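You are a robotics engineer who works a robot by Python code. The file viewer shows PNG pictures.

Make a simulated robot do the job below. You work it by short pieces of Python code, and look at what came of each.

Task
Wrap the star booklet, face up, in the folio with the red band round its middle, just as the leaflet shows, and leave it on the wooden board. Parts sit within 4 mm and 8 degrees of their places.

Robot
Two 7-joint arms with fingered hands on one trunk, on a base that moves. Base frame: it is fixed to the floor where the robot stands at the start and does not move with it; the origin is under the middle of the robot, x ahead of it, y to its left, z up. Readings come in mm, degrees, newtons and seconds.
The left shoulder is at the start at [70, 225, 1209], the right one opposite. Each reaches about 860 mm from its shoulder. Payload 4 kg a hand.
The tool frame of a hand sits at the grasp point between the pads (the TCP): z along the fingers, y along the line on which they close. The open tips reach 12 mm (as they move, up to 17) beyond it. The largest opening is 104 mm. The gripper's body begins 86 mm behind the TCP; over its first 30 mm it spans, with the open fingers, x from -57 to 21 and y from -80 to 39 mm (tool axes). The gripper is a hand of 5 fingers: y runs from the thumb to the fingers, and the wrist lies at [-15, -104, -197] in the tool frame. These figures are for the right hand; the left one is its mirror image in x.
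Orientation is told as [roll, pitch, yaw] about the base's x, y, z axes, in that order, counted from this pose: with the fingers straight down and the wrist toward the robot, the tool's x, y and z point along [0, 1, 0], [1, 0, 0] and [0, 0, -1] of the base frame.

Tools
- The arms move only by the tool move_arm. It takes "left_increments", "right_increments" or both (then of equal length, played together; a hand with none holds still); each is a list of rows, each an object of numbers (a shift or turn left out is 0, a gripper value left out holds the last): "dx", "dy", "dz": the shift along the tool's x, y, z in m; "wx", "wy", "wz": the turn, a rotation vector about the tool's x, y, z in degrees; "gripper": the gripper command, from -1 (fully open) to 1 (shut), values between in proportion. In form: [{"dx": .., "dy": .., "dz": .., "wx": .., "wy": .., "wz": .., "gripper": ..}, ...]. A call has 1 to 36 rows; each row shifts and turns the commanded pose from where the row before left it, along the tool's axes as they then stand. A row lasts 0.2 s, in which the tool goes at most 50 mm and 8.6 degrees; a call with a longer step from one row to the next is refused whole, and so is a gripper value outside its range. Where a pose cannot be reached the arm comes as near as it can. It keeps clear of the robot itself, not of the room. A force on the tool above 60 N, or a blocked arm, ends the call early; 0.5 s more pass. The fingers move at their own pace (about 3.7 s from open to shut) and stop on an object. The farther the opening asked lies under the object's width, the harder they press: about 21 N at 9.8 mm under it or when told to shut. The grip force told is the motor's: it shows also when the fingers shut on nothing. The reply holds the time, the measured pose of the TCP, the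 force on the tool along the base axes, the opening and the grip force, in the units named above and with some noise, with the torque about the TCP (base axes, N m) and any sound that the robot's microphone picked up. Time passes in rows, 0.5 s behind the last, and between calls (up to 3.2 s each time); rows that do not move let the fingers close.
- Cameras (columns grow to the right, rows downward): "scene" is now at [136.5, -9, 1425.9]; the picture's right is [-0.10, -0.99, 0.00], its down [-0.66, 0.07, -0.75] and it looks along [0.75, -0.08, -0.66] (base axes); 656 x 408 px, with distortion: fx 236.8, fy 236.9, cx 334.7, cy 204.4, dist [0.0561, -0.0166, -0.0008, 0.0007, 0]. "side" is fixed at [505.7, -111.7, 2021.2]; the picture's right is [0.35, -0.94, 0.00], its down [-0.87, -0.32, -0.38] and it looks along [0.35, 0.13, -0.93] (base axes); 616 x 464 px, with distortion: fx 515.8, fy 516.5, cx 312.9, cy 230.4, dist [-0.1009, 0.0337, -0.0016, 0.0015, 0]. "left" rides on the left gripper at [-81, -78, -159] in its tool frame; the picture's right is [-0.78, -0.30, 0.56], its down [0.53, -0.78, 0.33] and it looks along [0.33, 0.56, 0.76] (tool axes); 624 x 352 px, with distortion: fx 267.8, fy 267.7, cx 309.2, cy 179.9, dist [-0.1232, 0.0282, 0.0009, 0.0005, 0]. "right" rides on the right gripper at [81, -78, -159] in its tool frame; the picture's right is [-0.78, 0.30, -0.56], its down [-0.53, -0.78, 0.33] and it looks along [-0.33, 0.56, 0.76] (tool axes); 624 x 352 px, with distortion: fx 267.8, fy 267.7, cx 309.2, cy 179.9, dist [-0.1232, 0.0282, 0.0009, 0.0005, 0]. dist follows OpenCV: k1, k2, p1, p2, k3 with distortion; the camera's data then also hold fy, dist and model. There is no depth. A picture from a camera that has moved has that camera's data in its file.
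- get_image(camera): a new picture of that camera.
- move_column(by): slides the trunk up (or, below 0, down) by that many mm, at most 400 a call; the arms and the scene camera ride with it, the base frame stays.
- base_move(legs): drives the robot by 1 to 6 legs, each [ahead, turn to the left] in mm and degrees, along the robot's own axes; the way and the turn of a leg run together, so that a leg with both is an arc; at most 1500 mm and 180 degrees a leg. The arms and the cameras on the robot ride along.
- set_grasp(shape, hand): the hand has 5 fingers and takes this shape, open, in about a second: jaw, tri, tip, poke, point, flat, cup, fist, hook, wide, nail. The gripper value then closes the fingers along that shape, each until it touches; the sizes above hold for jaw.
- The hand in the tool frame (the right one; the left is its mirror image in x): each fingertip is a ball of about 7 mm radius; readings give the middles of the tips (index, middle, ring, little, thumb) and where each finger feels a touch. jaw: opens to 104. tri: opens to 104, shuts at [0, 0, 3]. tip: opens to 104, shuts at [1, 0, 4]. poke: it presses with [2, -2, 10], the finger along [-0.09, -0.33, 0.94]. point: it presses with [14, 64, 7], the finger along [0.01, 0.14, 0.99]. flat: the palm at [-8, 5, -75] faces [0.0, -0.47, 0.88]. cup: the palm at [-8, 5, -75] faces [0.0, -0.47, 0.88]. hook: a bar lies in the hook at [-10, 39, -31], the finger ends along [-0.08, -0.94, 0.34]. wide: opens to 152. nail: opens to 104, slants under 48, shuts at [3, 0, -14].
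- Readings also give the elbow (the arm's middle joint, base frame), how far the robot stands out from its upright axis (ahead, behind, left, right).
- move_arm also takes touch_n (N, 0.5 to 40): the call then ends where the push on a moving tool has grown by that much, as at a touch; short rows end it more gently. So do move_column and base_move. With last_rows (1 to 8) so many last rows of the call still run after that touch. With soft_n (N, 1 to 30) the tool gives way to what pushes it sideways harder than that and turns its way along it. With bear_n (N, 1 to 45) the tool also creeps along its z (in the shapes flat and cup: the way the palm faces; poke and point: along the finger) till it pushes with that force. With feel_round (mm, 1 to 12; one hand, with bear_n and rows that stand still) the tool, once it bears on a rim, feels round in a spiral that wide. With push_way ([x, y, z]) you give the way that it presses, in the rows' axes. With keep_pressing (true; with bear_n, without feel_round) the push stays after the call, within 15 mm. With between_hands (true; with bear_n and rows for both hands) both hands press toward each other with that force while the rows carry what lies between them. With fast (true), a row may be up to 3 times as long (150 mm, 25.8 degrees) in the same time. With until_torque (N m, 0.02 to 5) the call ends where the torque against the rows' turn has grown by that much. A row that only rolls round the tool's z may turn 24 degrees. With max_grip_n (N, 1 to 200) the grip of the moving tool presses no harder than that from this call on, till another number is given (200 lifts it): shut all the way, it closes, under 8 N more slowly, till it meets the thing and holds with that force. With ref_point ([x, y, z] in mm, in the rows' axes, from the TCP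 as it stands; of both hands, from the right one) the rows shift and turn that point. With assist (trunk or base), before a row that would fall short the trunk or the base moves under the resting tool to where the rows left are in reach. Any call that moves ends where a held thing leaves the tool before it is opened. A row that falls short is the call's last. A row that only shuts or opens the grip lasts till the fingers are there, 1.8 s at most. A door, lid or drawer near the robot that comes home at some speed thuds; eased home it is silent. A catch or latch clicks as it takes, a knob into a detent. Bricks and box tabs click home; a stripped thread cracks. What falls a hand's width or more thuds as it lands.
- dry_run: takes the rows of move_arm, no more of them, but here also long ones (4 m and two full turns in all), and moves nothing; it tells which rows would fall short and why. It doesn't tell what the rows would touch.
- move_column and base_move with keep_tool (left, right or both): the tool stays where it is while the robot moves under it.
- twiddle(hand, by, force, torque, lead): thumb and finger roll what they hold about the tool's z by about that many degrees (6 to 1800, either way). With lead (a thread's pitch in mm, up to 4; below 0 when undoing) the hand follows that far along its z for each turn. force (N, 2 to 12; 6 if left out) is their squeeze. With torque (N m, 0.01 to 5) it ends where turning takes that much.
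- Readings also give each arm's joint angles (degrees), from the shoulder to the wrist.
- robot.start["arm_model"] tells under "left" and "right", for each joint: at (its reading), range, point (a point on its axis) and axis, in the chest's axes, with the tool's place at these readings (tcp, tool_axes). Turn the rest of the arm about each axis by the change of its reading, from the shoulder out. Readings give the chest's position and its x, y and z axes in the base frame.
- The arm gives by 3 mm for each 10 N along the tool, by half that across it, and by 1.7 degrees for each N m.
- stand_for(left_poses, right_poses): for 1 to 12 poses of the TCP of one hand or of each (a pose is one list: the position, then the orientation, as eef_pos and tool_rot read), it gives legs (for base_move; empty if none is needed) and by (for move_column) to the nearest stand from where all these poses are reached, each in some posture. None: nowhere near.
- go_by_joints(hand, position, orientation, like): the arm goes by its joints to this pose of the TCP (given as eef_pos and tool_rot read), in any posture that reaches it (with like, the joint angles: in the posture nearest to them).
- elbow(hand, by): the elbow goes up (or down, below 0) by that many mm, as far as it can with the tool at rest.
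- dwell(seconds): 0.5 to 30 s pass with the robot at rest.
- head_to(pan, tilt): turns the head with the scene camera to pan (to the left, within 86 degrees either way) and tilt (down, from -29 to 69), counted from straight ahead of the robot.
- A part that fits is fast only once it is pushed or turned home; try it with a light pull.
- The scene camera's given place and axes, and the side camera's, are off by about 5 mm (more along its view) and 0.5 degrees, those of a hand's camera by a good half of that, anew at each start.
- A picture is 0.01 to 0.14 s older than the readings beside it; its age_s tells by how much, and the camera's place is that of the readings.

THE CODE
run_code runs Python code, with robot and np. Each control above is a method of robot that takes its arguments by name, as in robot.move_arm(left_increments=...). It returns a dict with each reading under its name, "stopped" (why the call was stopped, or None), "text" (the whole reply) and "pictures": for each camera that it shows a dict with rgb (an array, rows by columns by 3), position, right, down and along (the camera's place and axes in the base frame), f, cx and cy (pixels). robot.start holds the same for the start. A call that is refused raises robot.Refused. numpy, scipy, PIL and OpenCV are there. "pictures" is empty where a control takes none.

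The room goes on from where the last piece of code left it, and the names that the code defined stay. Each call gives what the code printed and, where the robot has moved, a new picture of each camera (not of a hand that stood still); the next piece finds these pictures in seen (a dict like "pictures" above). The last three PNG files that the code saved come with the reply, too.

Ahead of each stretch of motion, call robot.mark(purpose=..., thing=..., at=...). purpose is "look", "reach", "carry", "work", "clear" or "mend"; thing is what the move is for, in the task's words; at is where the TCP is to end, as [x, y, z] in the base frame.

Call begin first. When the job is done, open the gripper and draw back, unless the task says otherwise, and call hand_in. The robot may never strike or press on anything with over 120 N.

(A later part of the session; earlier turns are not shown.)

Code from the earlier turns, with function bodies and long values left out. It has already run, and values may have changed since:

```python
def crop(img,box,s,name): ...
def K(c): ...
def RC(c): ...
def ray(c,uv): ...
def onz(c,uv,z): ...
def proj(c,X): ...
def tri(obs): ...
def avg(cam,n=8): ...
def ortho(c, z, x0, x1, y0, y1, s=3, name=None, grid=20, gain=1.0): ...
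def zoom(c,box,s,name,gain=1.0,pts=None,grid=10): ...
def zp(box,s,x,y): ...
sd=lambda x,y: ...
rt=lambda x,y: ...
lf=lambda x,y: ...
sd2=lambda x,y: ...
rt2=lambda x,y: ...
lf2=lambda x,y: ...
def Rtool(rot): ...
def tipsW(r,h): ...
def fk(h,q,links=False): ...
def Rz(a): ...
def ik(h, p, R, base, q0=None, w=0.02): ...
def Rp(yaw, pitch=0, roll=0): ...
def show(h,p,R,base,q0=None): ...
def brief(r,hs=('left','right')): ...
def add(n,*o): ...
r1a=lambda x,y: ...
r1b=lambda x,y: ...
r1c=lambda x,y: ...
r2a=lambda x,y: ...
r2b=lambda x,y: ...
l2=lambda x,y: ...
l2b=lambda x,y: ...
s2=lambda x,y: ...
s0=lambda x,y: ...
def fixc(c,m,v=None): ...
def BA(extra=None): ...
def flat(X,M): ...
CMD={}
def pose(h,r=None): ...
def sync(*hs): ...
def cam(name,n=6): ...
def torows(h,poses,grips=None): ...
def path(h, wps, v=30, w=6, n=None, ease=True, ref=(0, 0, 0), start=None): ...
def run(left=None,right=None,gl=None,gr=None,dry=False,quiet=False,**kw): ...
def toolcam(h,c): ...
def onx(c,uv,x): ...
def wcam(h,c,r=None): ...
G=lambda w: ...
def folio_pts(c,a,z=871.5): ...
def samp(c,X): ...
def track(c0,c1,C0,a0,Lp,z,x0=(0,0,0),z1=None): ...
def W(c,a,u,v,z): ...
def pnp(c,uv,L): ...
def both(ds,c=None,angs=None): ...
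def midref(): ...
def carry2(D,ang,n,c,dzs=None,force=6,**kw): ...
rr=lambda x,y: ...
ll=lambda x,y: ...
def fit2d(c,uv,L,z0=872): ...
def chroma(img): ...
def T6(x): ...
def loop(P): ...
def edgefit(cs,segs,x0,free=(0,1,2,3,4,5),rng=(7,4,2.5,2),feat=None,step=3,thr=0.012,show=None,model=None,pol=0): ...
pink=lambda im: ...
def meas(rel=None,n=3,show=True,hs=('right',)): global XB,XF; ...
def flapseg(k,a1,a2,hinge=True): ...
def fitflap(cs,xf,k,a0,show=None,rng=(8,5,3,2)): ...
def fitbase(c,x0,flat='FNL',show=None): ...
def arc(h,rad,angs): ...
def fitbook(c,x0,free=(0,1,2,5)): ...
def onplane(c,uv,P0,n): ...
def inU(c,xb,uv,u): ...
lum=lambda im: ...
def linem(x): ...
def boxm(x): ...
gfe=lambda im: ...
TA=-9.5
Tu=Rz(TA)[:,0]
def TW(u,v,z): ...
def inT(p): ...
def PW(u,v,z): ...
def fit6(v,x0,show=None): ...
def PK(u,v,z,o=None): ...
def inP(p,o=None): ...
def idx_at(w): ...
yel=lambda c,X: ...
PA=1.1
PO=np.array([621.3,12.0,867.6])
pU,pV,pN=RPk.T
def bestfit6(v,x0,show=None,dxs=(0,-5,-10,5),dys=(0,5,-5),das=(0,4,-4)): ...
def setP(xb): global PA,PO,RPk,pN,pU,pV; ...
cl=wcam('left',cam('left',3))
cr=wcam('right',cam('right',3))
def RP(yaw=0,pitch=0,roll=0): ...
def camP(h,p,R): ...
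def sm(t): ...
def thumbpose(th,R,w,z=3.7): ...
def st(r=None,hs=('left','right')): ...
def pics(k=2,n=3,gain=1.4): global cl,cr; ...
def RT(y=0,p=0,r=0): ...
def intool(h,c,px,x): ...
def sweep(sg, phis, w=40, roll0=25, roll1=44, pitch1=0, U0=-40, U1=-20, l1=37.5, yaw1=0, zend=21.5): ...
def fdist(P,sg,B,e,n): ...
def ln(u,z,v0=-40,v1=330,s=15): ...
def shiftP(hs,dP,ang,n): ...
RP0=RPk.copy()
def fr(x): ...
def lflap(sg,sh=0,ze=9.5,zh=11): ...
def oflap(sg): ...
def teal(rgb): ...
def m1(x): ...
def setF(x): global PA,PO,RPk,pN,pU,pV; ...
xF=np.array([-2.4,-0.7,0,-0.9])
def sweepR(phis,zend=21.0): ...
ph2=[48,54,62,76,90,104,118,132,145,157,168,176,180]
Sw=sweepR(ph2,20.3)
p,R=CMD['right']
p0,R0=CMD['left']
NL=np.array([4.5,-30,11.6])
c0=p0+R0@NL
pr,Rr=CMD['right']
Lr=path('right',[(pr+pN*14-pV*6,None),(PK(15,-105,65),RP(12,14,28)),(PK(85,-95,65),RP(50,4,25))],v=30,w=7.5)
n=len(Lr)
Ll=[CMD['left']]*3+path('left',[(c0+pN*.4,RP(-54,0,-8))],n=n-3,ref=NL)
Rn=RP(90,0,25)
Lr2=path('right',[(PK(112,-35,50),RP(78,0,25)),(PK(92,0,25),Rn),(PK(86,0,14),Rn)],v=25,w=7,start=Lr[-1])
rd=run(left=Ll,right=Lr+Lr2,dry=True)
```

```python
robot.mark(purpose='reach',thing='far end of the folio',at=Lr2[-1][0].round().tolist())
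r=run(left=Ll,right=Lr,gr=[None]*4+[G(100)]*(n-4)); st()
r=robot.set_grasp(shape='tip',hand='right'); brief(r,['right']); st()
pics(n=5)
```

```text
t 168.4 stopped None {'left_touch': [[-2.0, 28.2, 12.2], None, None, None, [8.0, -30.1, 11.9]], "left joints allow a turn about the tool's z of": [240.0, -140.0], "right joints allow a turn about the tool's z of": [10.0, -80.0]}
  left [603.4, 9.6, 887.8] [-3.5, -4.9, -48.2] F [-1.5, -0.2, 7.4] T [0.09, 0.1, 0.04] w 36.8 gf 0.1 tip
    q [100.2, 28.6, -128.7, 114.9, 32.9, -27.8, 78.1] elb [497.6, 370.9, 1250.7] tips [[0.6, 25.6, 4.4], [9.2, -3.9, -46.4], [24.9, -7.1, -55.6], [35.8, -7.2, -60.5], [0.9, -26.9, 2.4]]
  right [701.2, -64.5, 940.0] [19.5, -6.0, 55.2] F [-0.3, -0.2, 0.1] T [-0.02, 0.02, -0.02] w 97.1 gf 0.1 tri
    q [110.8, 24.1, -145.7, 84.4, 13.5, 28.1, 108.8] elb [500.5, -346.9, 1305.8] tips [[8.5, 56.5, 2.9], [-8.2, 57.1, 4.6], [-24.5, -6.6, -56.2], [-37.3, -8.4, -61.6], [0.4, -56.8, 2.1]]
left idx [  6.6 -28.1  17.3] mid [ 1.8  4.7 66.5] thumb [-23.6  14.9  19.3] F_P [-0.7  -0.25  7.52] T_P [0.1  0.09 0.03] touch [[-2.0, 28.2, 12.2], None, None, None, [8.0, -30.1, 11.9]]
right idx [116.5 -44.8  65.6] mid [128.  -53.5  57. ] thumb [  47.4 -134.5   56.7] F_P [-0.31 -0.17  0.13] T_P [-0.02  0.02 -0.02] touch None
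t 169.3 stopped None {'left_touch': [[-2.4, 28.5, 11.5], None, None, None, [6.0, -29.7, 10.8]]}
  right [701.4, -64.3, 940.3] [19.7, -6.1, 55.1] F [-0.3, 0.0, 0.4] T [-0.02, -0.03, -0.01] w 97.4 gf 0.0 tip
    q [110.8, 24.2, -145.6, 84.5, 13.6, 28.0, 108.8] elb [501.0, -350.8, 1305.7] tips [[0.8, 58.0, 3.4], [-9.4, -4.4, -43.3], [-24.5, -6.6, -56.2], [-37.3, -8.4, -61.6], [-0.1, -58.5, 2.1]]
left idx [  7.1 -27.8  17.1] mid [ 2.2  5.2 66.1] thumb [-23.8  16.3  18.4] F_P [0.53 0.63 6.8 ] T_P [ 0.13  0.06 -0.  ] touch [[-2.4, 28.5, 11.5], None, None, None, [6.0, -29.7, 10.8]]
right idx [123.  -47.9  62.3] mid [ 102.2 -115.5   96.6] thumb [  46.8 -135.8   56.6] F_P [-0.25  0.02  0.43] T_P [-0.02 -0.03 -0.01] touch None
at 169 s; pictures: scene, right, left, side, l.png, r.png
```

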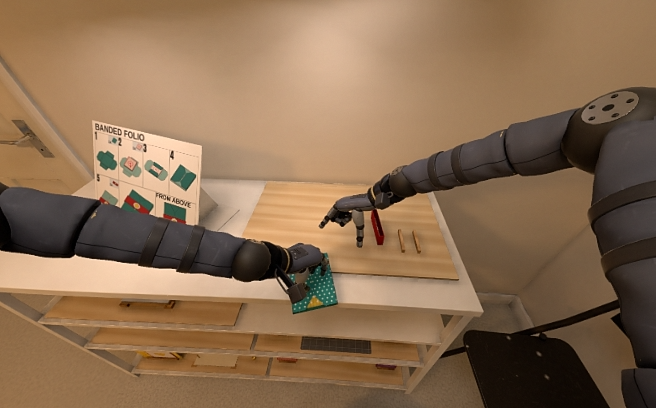

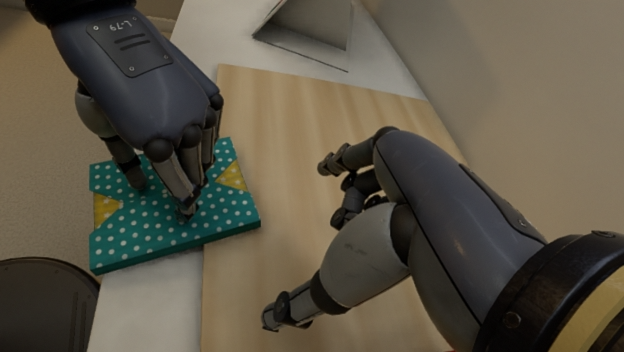

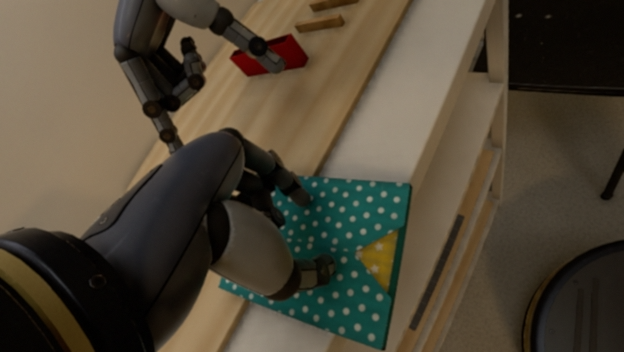

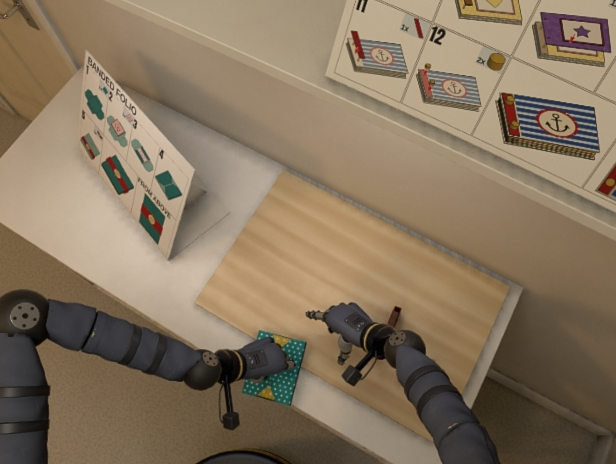

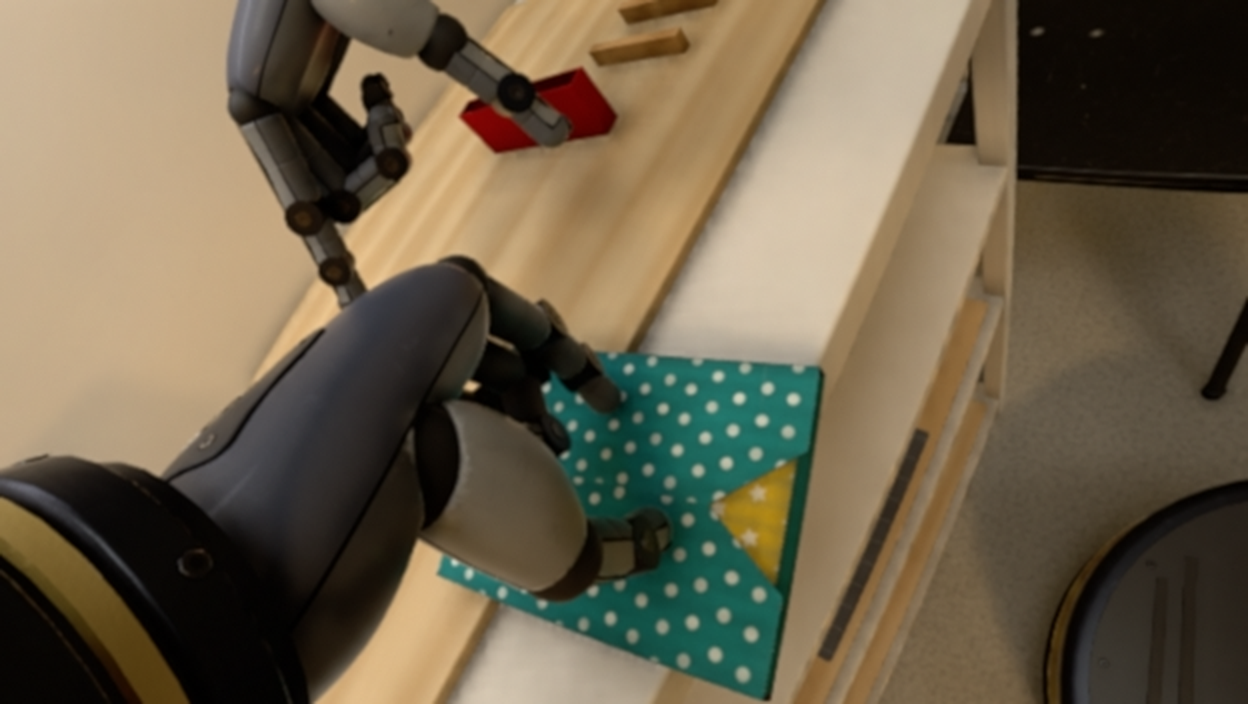

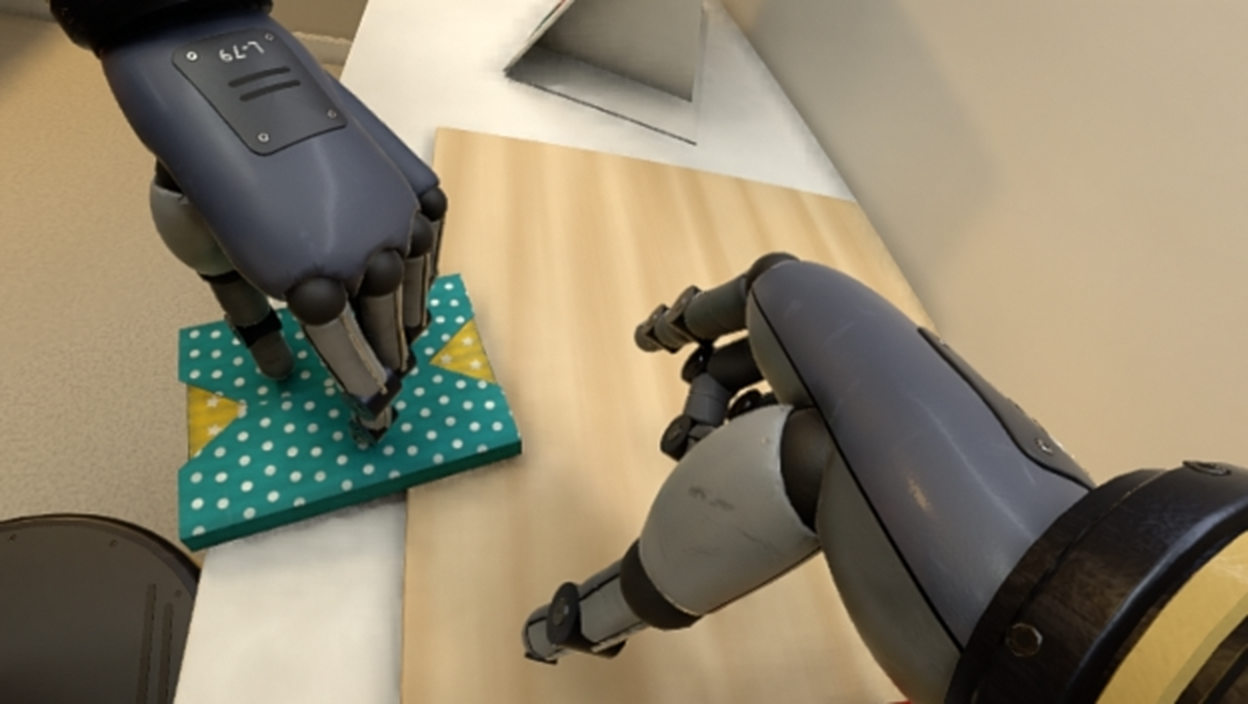

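```python
def pk_model(c):
    # x: dU,dV,dz,yaw, left shift, right shift (outward +)
    def m(x):
        o,R=fr(x); S=[]; cp=(np.array(c['position'])-o)@R
        for sg,sh in((1,x[4]),(-1,x[5])):
            f=lflap(sg,sh,9.3,11); S+=[f[1],f[3]]
            if cp[0]<70: S+=[f[0]]
            if cp[0]>-70: S+=[f[4]]
            if sg*cp[1]<55: S+=[((-70,sg*(54.9+sh),11),(70,sg*(54.9+sh),11))]
            else: S+=[((-70,sg*54.9,-.6),(70,sg*54.9,-.6))]
        for e in(1,-1):
            S+=[((70.3*e,-54,-.6),(70.3*e,54,-.6))] if cp[0]*e>70 else [((70.3*e,-21,9),(70.3*e,21,9))]
        return np.array(S,float)@R.T+o
    o,R=fr(xF); cfix=(np.array(c['position'])-o)@R
    return m
def fitP(c,x0,free=(0,1,2,3),show=None,rng=(6,3,2)):
    return edgefit(c,None,list(x0)+[-.7,-.7][:6-len(x0)],free=free,feat=teal,model=pk_model(c),thr=.05,rng=rng,show=show)
for c,nm in((cl,'l.png'),(cr,'r.png')):
    print(fitP(c,xF)); print(fitP(c,xF,free=(0,1,2,3,4,5),show=nm))
```

```text
(array([-0.94,  1.67, -5.17, -1.26, -0.7 , -0.7 ]), (103, 198, 0.16))
(array([ -0.77, -12.  ,  -7.77,  -1.23,  13.43, -13.27]), (106, 198, 0.13))
(array([-2.43,  3.28,  0.85, -1.34, -0.7 , -0.7 ]), (109, 194, 0.25))
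(array([-2.44,  3.34,  0.54, -1.34, -0.49, -1.17]), (112, 194, 0.28))
at 169 s; pictures: l.png, r.png
```

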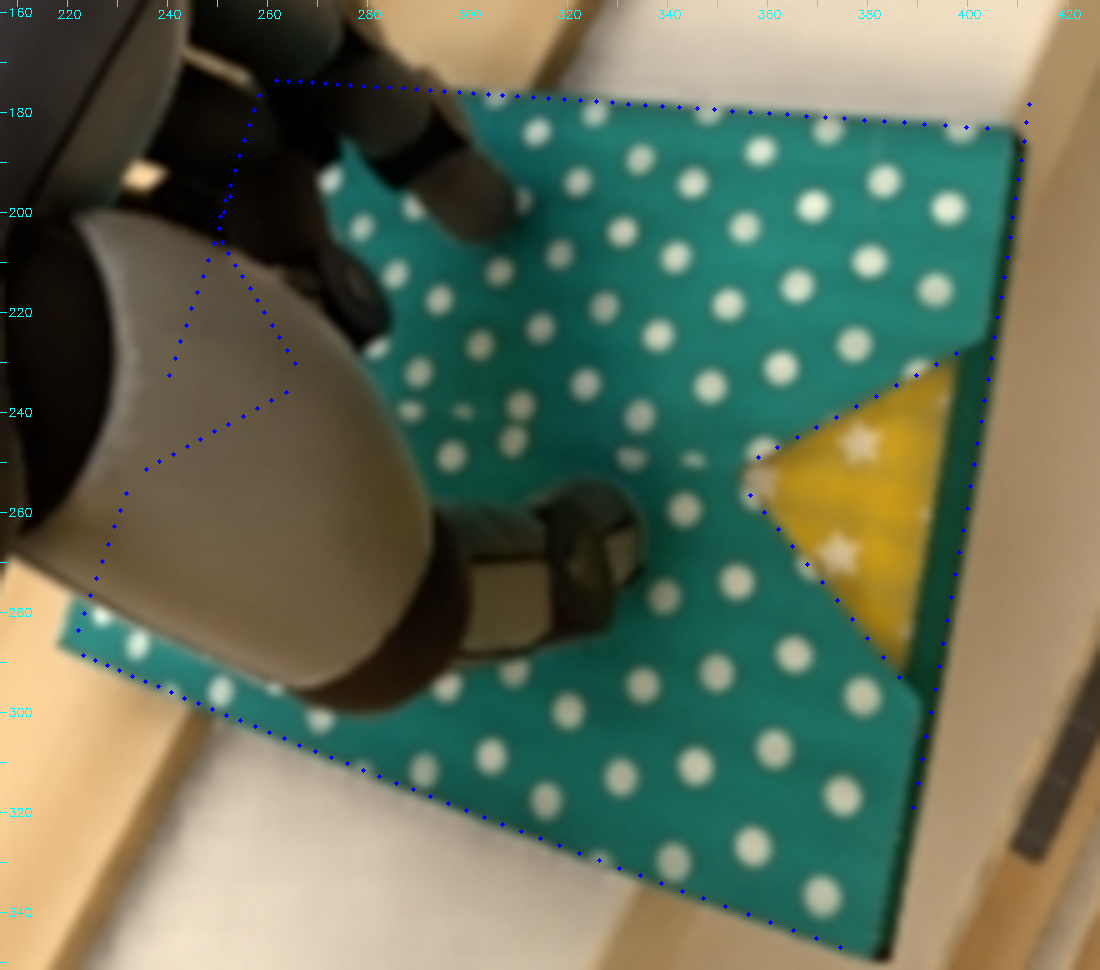

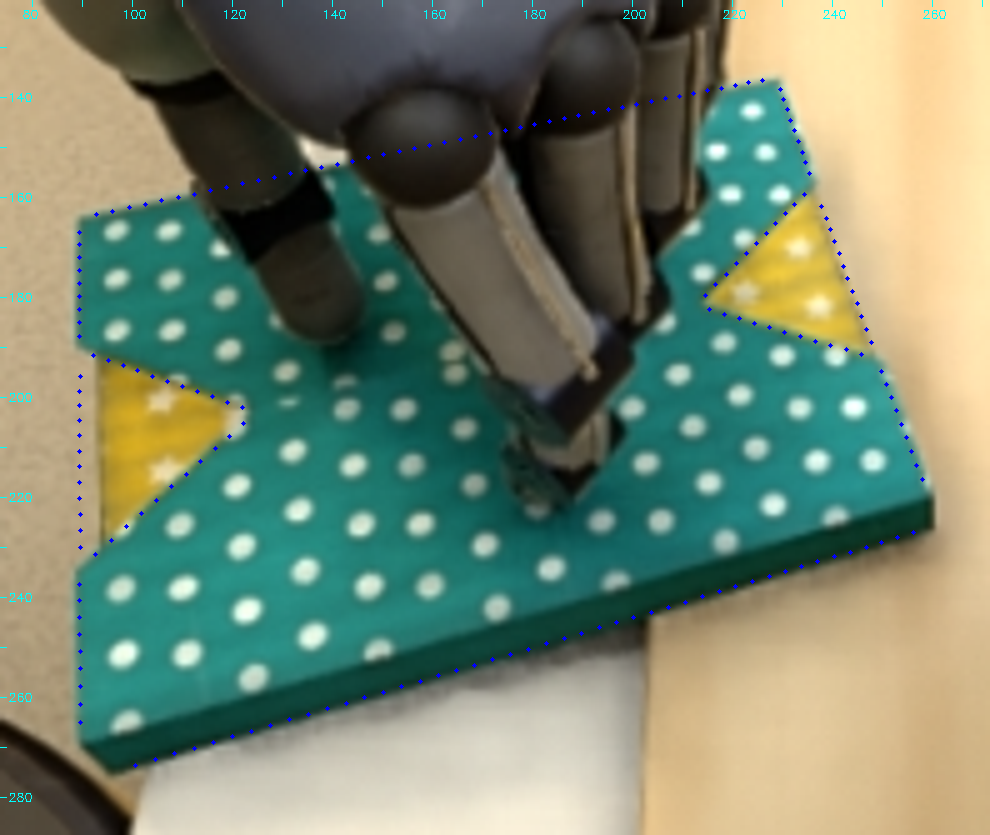

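```python
xF=np.array([-2.43,3.3,0,-1.3]); setF(xF); sync('right'); Rn=RP(90,0,25)
Lr2=path('right',[(PK(108,-30,48),RP(76,0,25)),(PK(94,0,27),Rn),(PK(89,0,15),Rn)],v=25,w=7)
rd=run(right=Lr2,dry=True)
if 'every row is in reach' in rd['text']:
    r=run(right=Lr2,gr=G(68)); st(); pics(n=5)
    print(fitP(cr,xF,show='r2.png'))
```

```text
every row is in reach
right fingertips at the last pose, as now bent (base frame): [[693.0, 87.0, 887.0], [723.0, 29.0, 932.0], [742.0, 28.0, 936.0], [755.0, 27.0, 938.0], [706.0, -31.0, 892.0]]
t 171.8 stopped None {'left_touch': [[5.3, 27.4, 11.8], None, None, None, [4.2, -29.8, 12.2]], "right joints allow a turn about the tool's z of": [50.0, -10.0]}
  right [700.8, 29.2, 890.0] [18.6, 1.8, 95.8] F [1.1, 0.3, 0.5] T [0.02, 0.0, -0.02] w 69.6 gf 0.1 tip
    q [86.5, 1.0, -119.7, 38.9, -26.4, 70.7, 110.5] elb [535.8, -217.0, 1179.0] tips [[0.2, 40.6, 4.6], [-8.8, -4.4, -47.6], [-24.5, -6.6, -56.2], [-36.6, -8.9, -61.9], [-0.3, -42.1, 2.9]]
left idx [  7.8 -32.4  18.4] mid [ 2.2  1.8 67. ] thumb [-24.8  12.4  18.9] F_P [ 1.19 -1.32  5.47] T_P [ 0.1   0.06 -0.02] touch [[5.3, 27.4, 11.8], None, None, None, [4.2, -29.8, 12.2]]
right idx [88.2 38.9  9.2] mid [118.4  -5.9  52.9] thumb [ 89.5 -43.8  10.8] F_P [1.17 0.17 0.38] T_P [ 0.02 -0.   -0.02] touch None
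(array([-1.06,  1.85,  3.17, -1.3 , -0.7 , -0.7 ]), (94, 198, 0.19))
at 172 s; pictures: scene, right, left, side, l.png, r.png, r2.png
```

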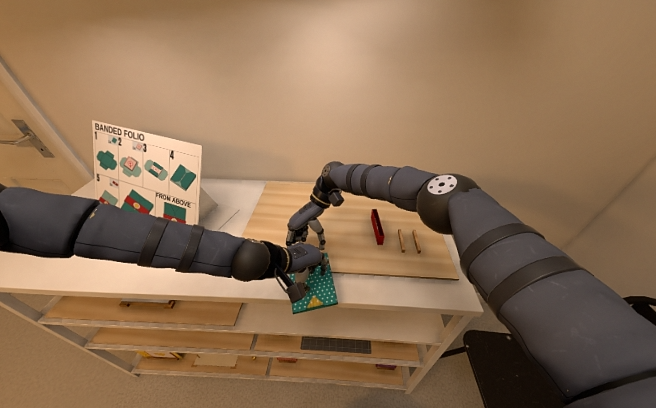

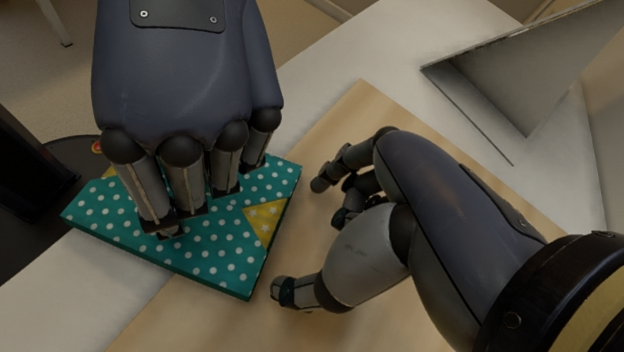

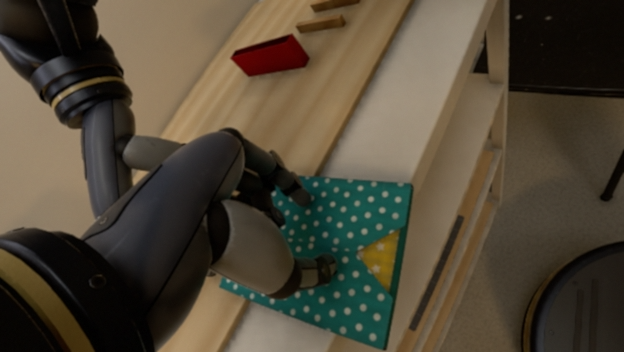

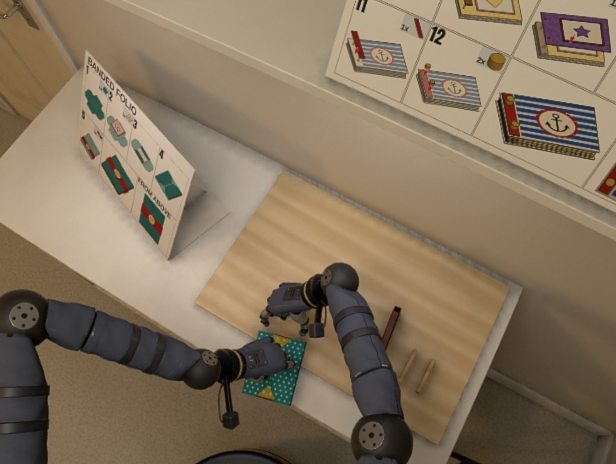

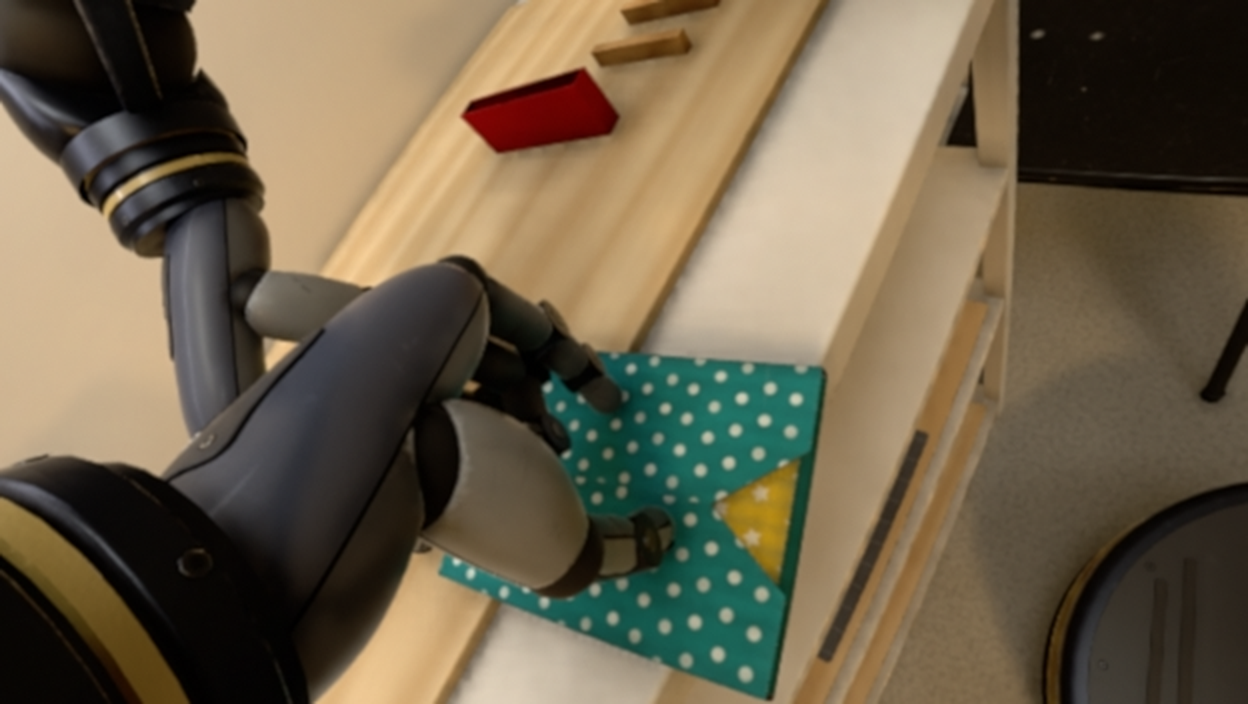

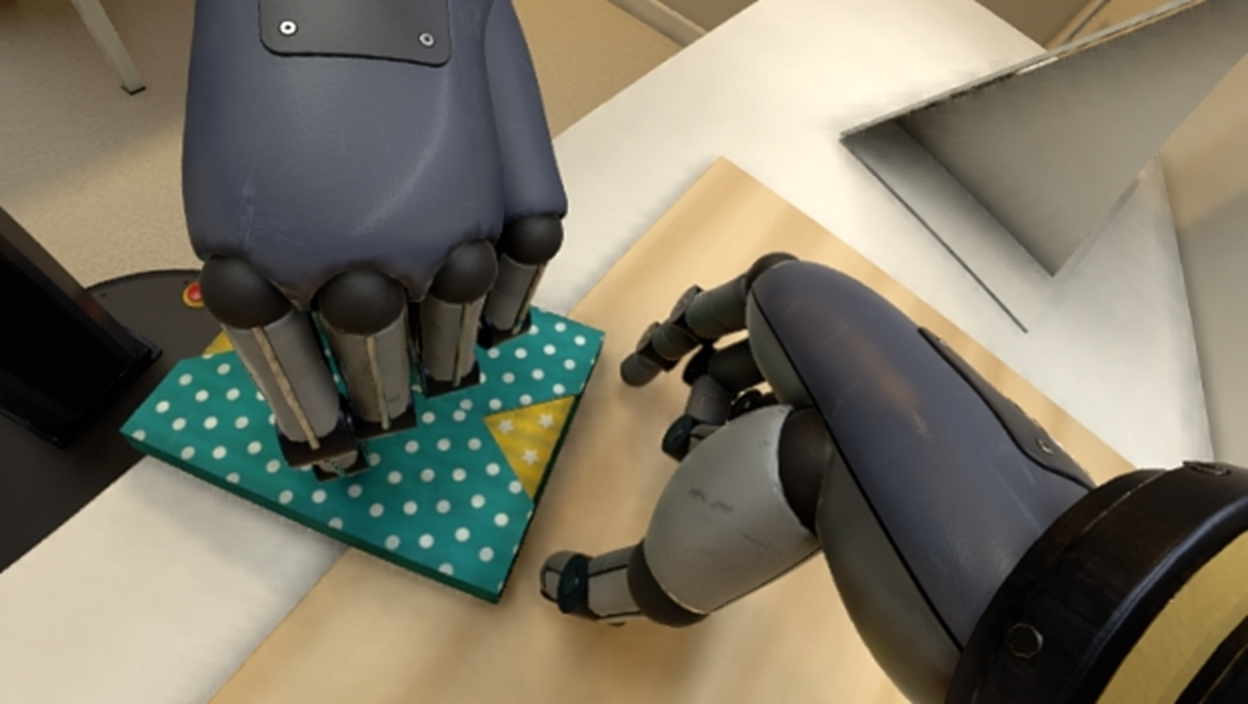

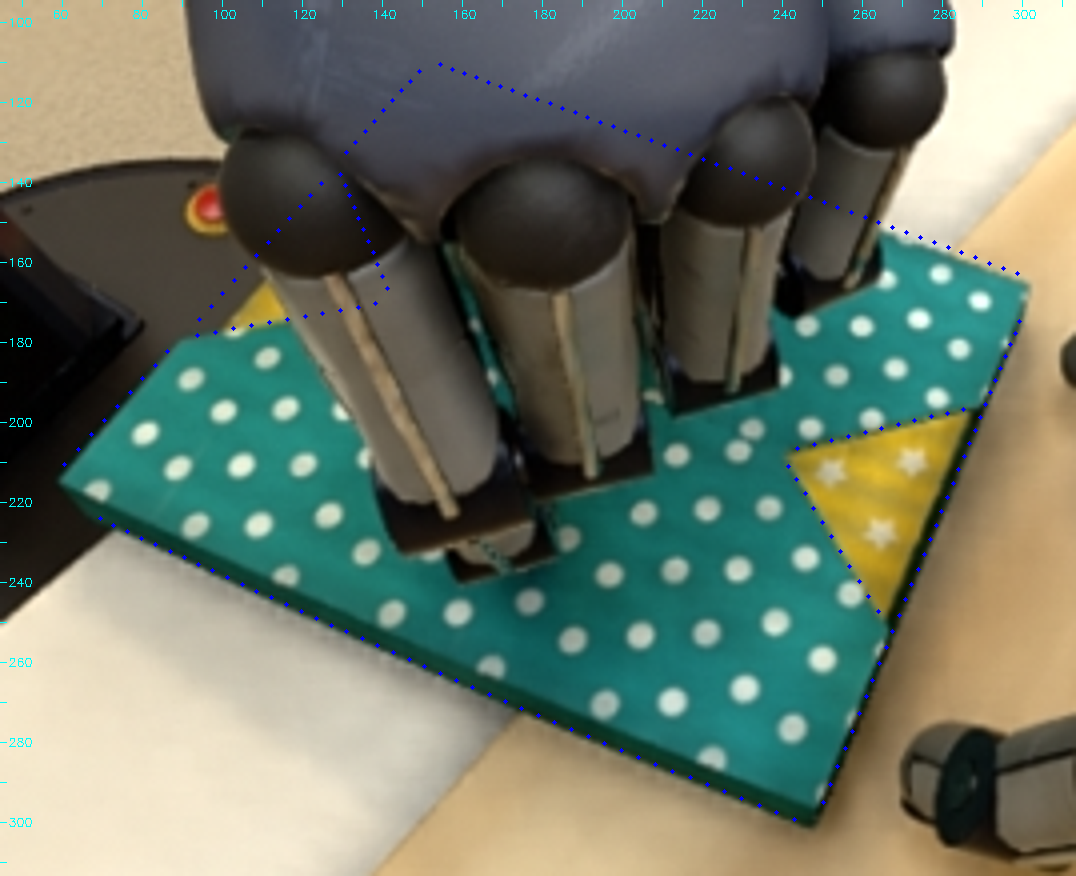

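```python
def wood(rgb):
    s=rgb.sum(2)+20; return 3*(rgb[...,0]-rgb[...,2])/s
def bedge(c,z,show=None,vs=((15,55),(200,350))):
    m=lambda x:[(TW(x[0]+x[1]*(a-120)/100,a,z),TW(x[0]+x[1]*(b-120)/100,b,z)) for a,b in vs]
    return edgefit(c,None,[630,0],free=(0,1),feat=wood,model=m,thr=.01,rng=(6,3,2),show=show)
for z in(871.5,872.5): print(z,bedge(cr,z,'r2.png'))
xR=np.array([-1.06,1.85,1.2,-1.3]); setF(xR); print(inT(PO),PA)
sync()
su=Tu-pN*(Tu@pN); su/=np.linalg.norm(su)
dP=su*(576.5-inT(PO)[0])/(su@Tu); ang=TA-PA
pl,Rl=CMD['left']; pr,Rr=CMD['right']
A=path('right',[(PK(78.5,0.5,13.2),RP(90,0,25))],n=3); Al=[(pl+pN*1.2*i/3,Rl) for i in(1,2,3)]
sv=dict(CMD); CMD['left']=Al[-1]; CMD['right']=A[-1]
D=shiftP(('left','right'),dP,ang,12); CMD.update(sv)
print(inP(pr),ang,dP)
rd=run(left=Al+D['left'],right=A+D['right'],dry=True)
```

```text
871.5 (array([633.8 ,  -0.13]), (61, 61, 0.07))
872.5 (array([634.03,  -0.13]), (61, 61, 0.07))
[602.4 121.2 868.2] 5.924961662731527
[89.  -0.3 12.2] -15.424961662731526 [-25.54372824   4.28112015  -2.92420988]
every row is in reach
left fingertips at the last pose, as now bent (base frame): [[587.0, -8.0, 882.0], [581.0, 28.0, 930.0], [595.0, 38.0, 937.0], [604.0, 45.0, 943.0], [562.0, 41.0, 878.0]]
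right fingertips at the last pose, as now bent (base frame): [[669.0, 53.0, 884.0], [686.0, 4.0, 930.0], [703.0, -2.0, 933.0], [715.0, -6.0, 935.0], [655.0, -29.0, 885.0]]
at 172 s; pictures: scene, side, r2.png
```

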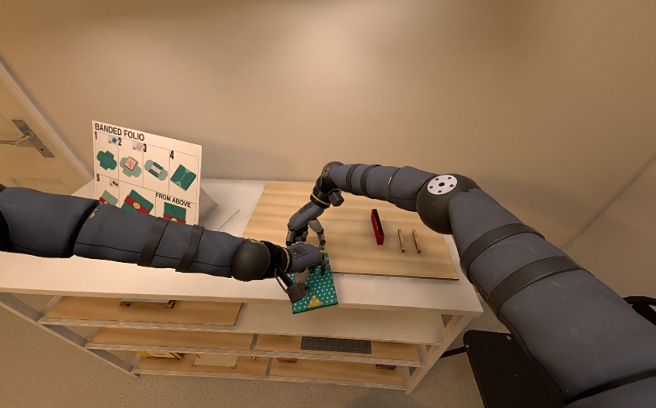

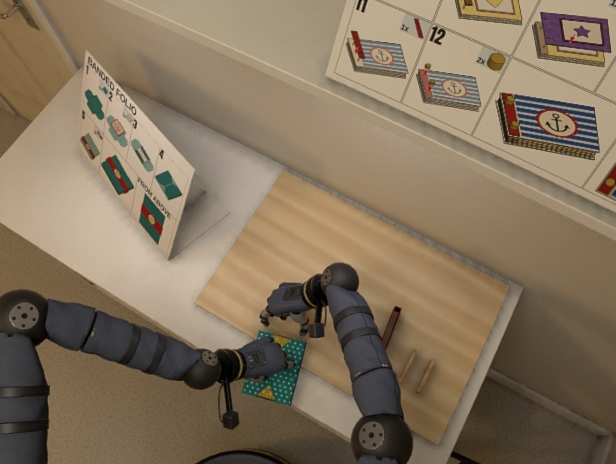

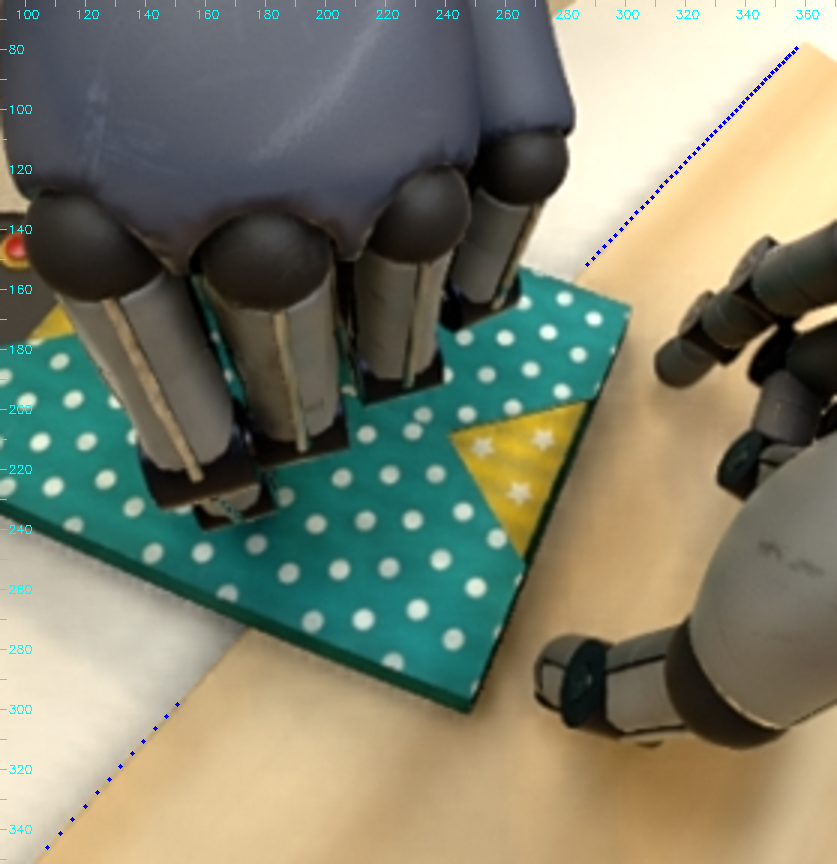

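```python
dP=su*(581.5-inT(PO)[0])/(su@Tu)
sv=dict(CMD); CMD['left']=Al[-1]; CMD['right']=A[-1]
Dr=shiftP(('right',),dP,ang,12)['right']; Dl=shiftP(('left',),dP*.88,ang,12)['left']; CMD.update(sv)
robot.mark(purpose='work',thing='folio with the booklet',at=Dr[-1][0].round().tolist())
r=run(left=Al+Dl+[Dl[-1]]*2,right=A+Dr); pics(n=5)
xe=np.r_[xR[:3]+RP0.T@dP,xR[3]+ang]; print(xe)
x,q=fitP(cr,xe+[0,0,2,0],show='r2.png',rng=(8,4,2.5,2)); print(x,q,inT(fr(x)[0]),bedge(cr,872.5)); print(fitP(cl,xe+[0,0,-3,0],rng=(8,4,2.5,2)))
setF(np.r_[x[:2],x[2]-2,x[3]]); print(PA); st()
```

```text
t 175.8 stopped None {'left_mean force': [-0.89, -0.17, 5.1], 'left_touch': [[3.6, 28.1, 12.0], None, None, None, [4.5, -31.3, 11.9]], 'right_mean force': [2.18, -0.83, 0.89], 'right_touch': [[4.8, 41.1, 8.4], None, None, None, [5.1, -44.4, 8.7]], "left joints allow a turn about the tool's z of": [360.0, -150.0], "right joints allow a turn about the tool's z of": [40.0, -50.0]}
  left [581.9, 14.4, 886.9] [-2.7, -4.1, -63.3] F [-2.0, -0.8, 5.6] T [0.12, 0.08, 0.0] w 37.8 gf 0.1 tip
    q [106.6, 25.6, -137.2, 114.0, 35.7, -13.0, 68.4] elb [501.5, 355.9, 1282.5] tips [[0.2, 26.8, 4.0], [9.2, -3.9, -46.4], [24.9, -7.1, -55.6], [35.8, -7.2, -60.5], [0.4, -28.6, 3.3]]
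  right [668.0, 10.0, 889.0] [18.3, -0.1, 80.6] F [2.4, -1.4, 1.0] T [-0.06, 0.01, 0.07] w 68.2 gf 0.1 tip
    q [92.6, 15.8, -122.7, 68.7, -26.8, 46.1, 124.3] elb [529.9, -295.6, 1212.4] tips [[0.2, 40.6, 4.6], [-8.8, -4.4, -47.6], [-24.5, -6.6, -56.2], [-36.6, -8.9, -61.9], [-0.3, -42.1, 2.9]]
[-21.21142262   7.87480981   1.2        -16.72496166]
[-21.57   5.53   3.47 -16.24  -0.7   -0.7 ] (95, 198, 0.23) [581.6 118.9 868.1] (array([631.84,  -0.33]), (56, 61, 0.09))
(array([-20.87,   5.69,  -3.42, -16.4 ,  -0.7 ,  -0.7 ]), (102, 198, 0.18))
-9.106300695321057
left idx [  7.6 -30.4  18. ] mid [ 2.2  4.  66.5] thumb [-24.7  14.6  18.3] F_P [-0.27 -0.3   5.16] T_P [ 0.11  0.1  -0.01] touch [[3.6, 28.1, 12.0], None, None, None, [4.5, -31.3, 11.9]]
right idx [75.6 41.4 10.2] mid [105.4  -3.8  53.8] thumb [ 76.3 -41.4  11.5] F_P [ 2.37 -0.47  0.63] T_P [-0.05  0.    0.08] touch [[4.8, 41.1, 8.4], None, None, None, [5.1, -44.4, 8.7]]
at 176 s; pictures: scene, right, left, side, l.png, r.png, r2.png
```

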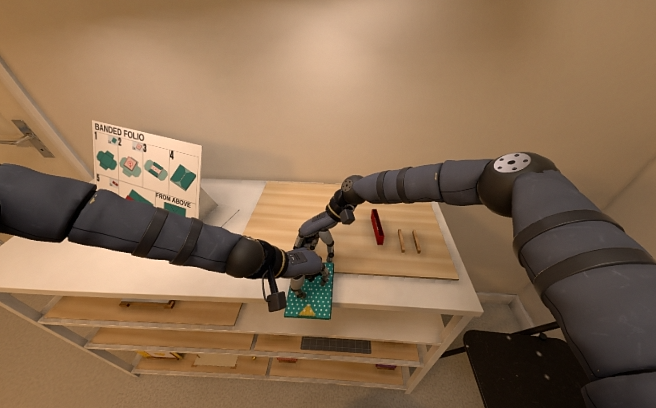

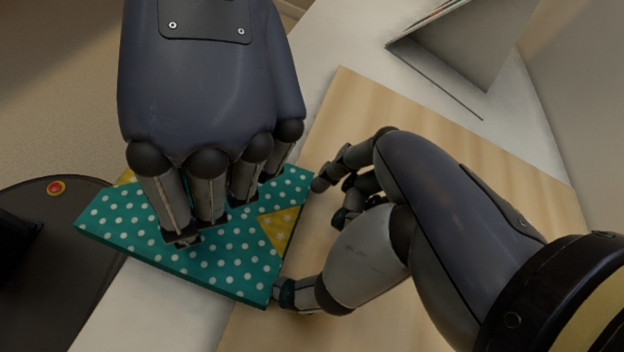

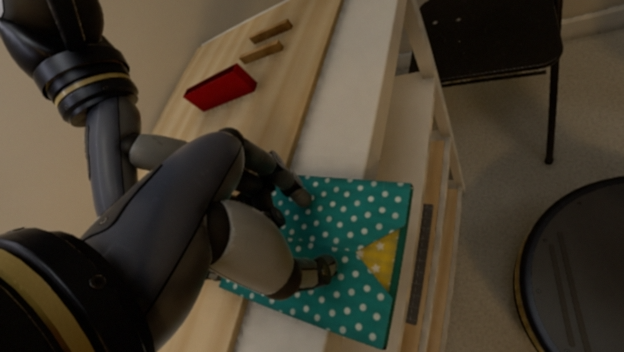

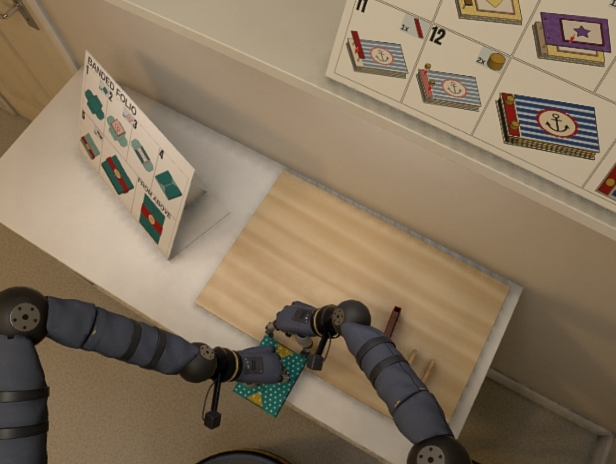

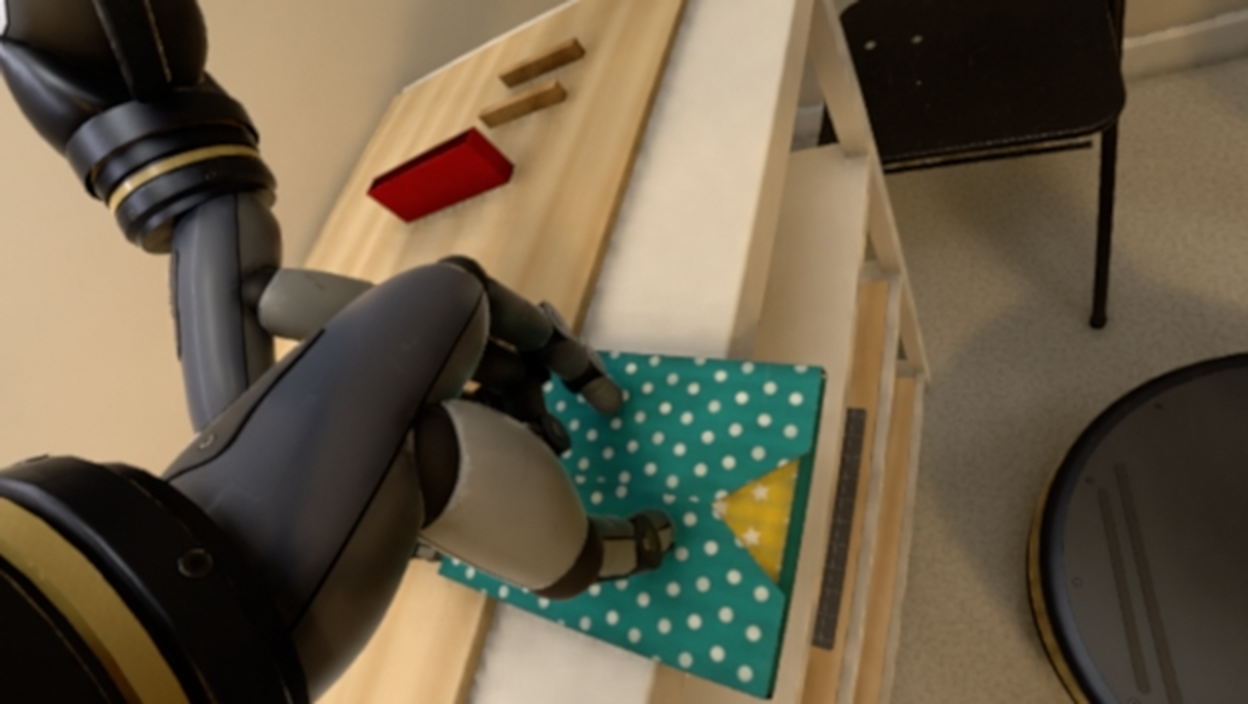

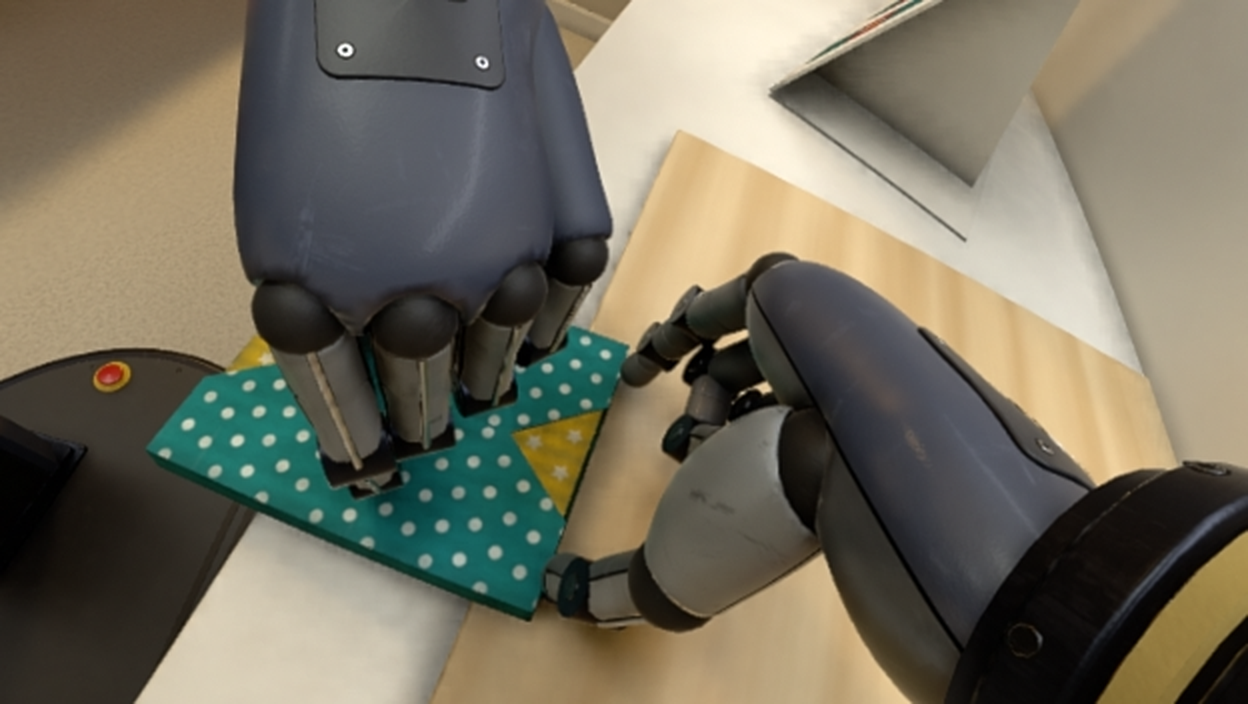

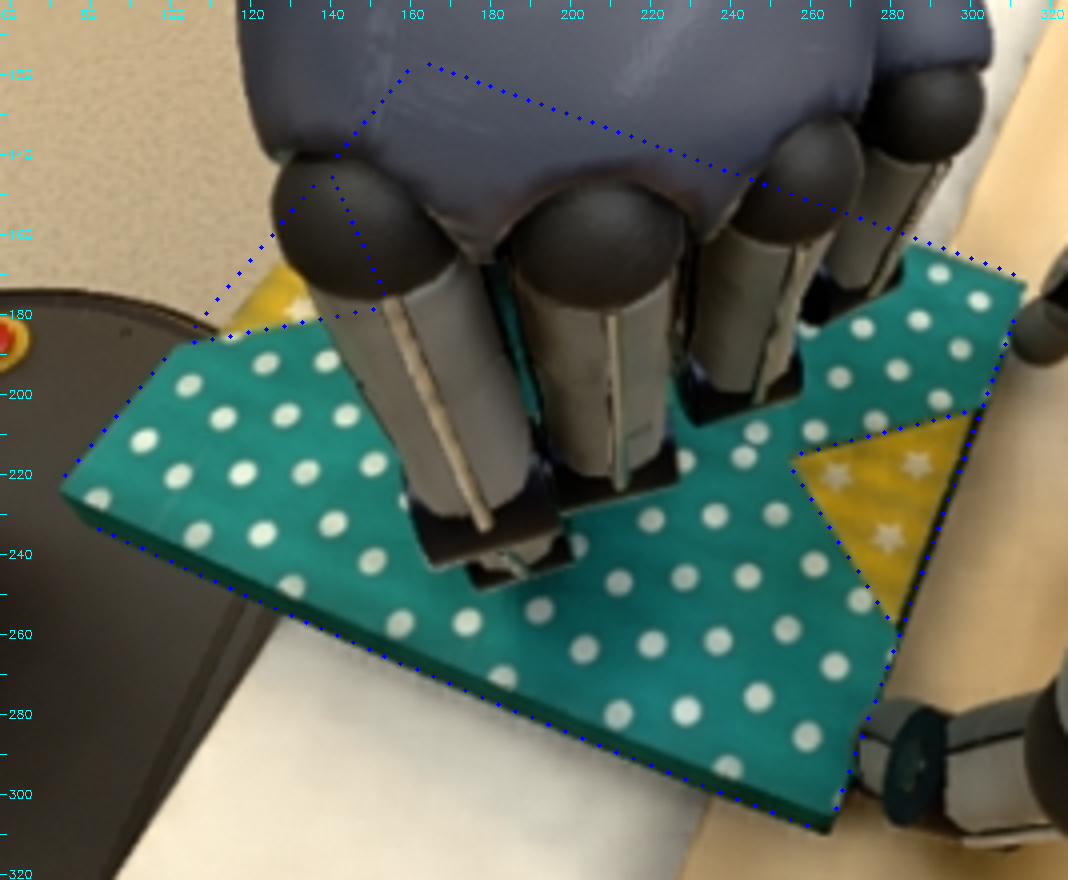

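```python
o,R=fr(x); print(((onplane(cr,np.array([(233.7,297),(264.5,309.3)]),o-.6*pN,pN)-o)@R).round(1))
xl,q=fitP(cl,xe+[0,0,-3,0],rng=(8,4,2.5,2)); ol=fr(xl)[0]; zb=inT(ol)[2]-.6+49*.1127; print(inT(ol),zb,bedge(cl,zb,'l.png',vs=((-150,55),(185,215))))
zoom(cr,(200,250,310,340),10,'r.png',1.8)
```

```text
[[ 48.7 -54.3  -0.6]
 [ 70.3 -54.6  -0.6]]
[583.  119.2 861.3] 866.2222999999999 (array([627.51,  -0.77]), (76, 76, 0.06))
at 176 s; pictures: l.png, r.png
```

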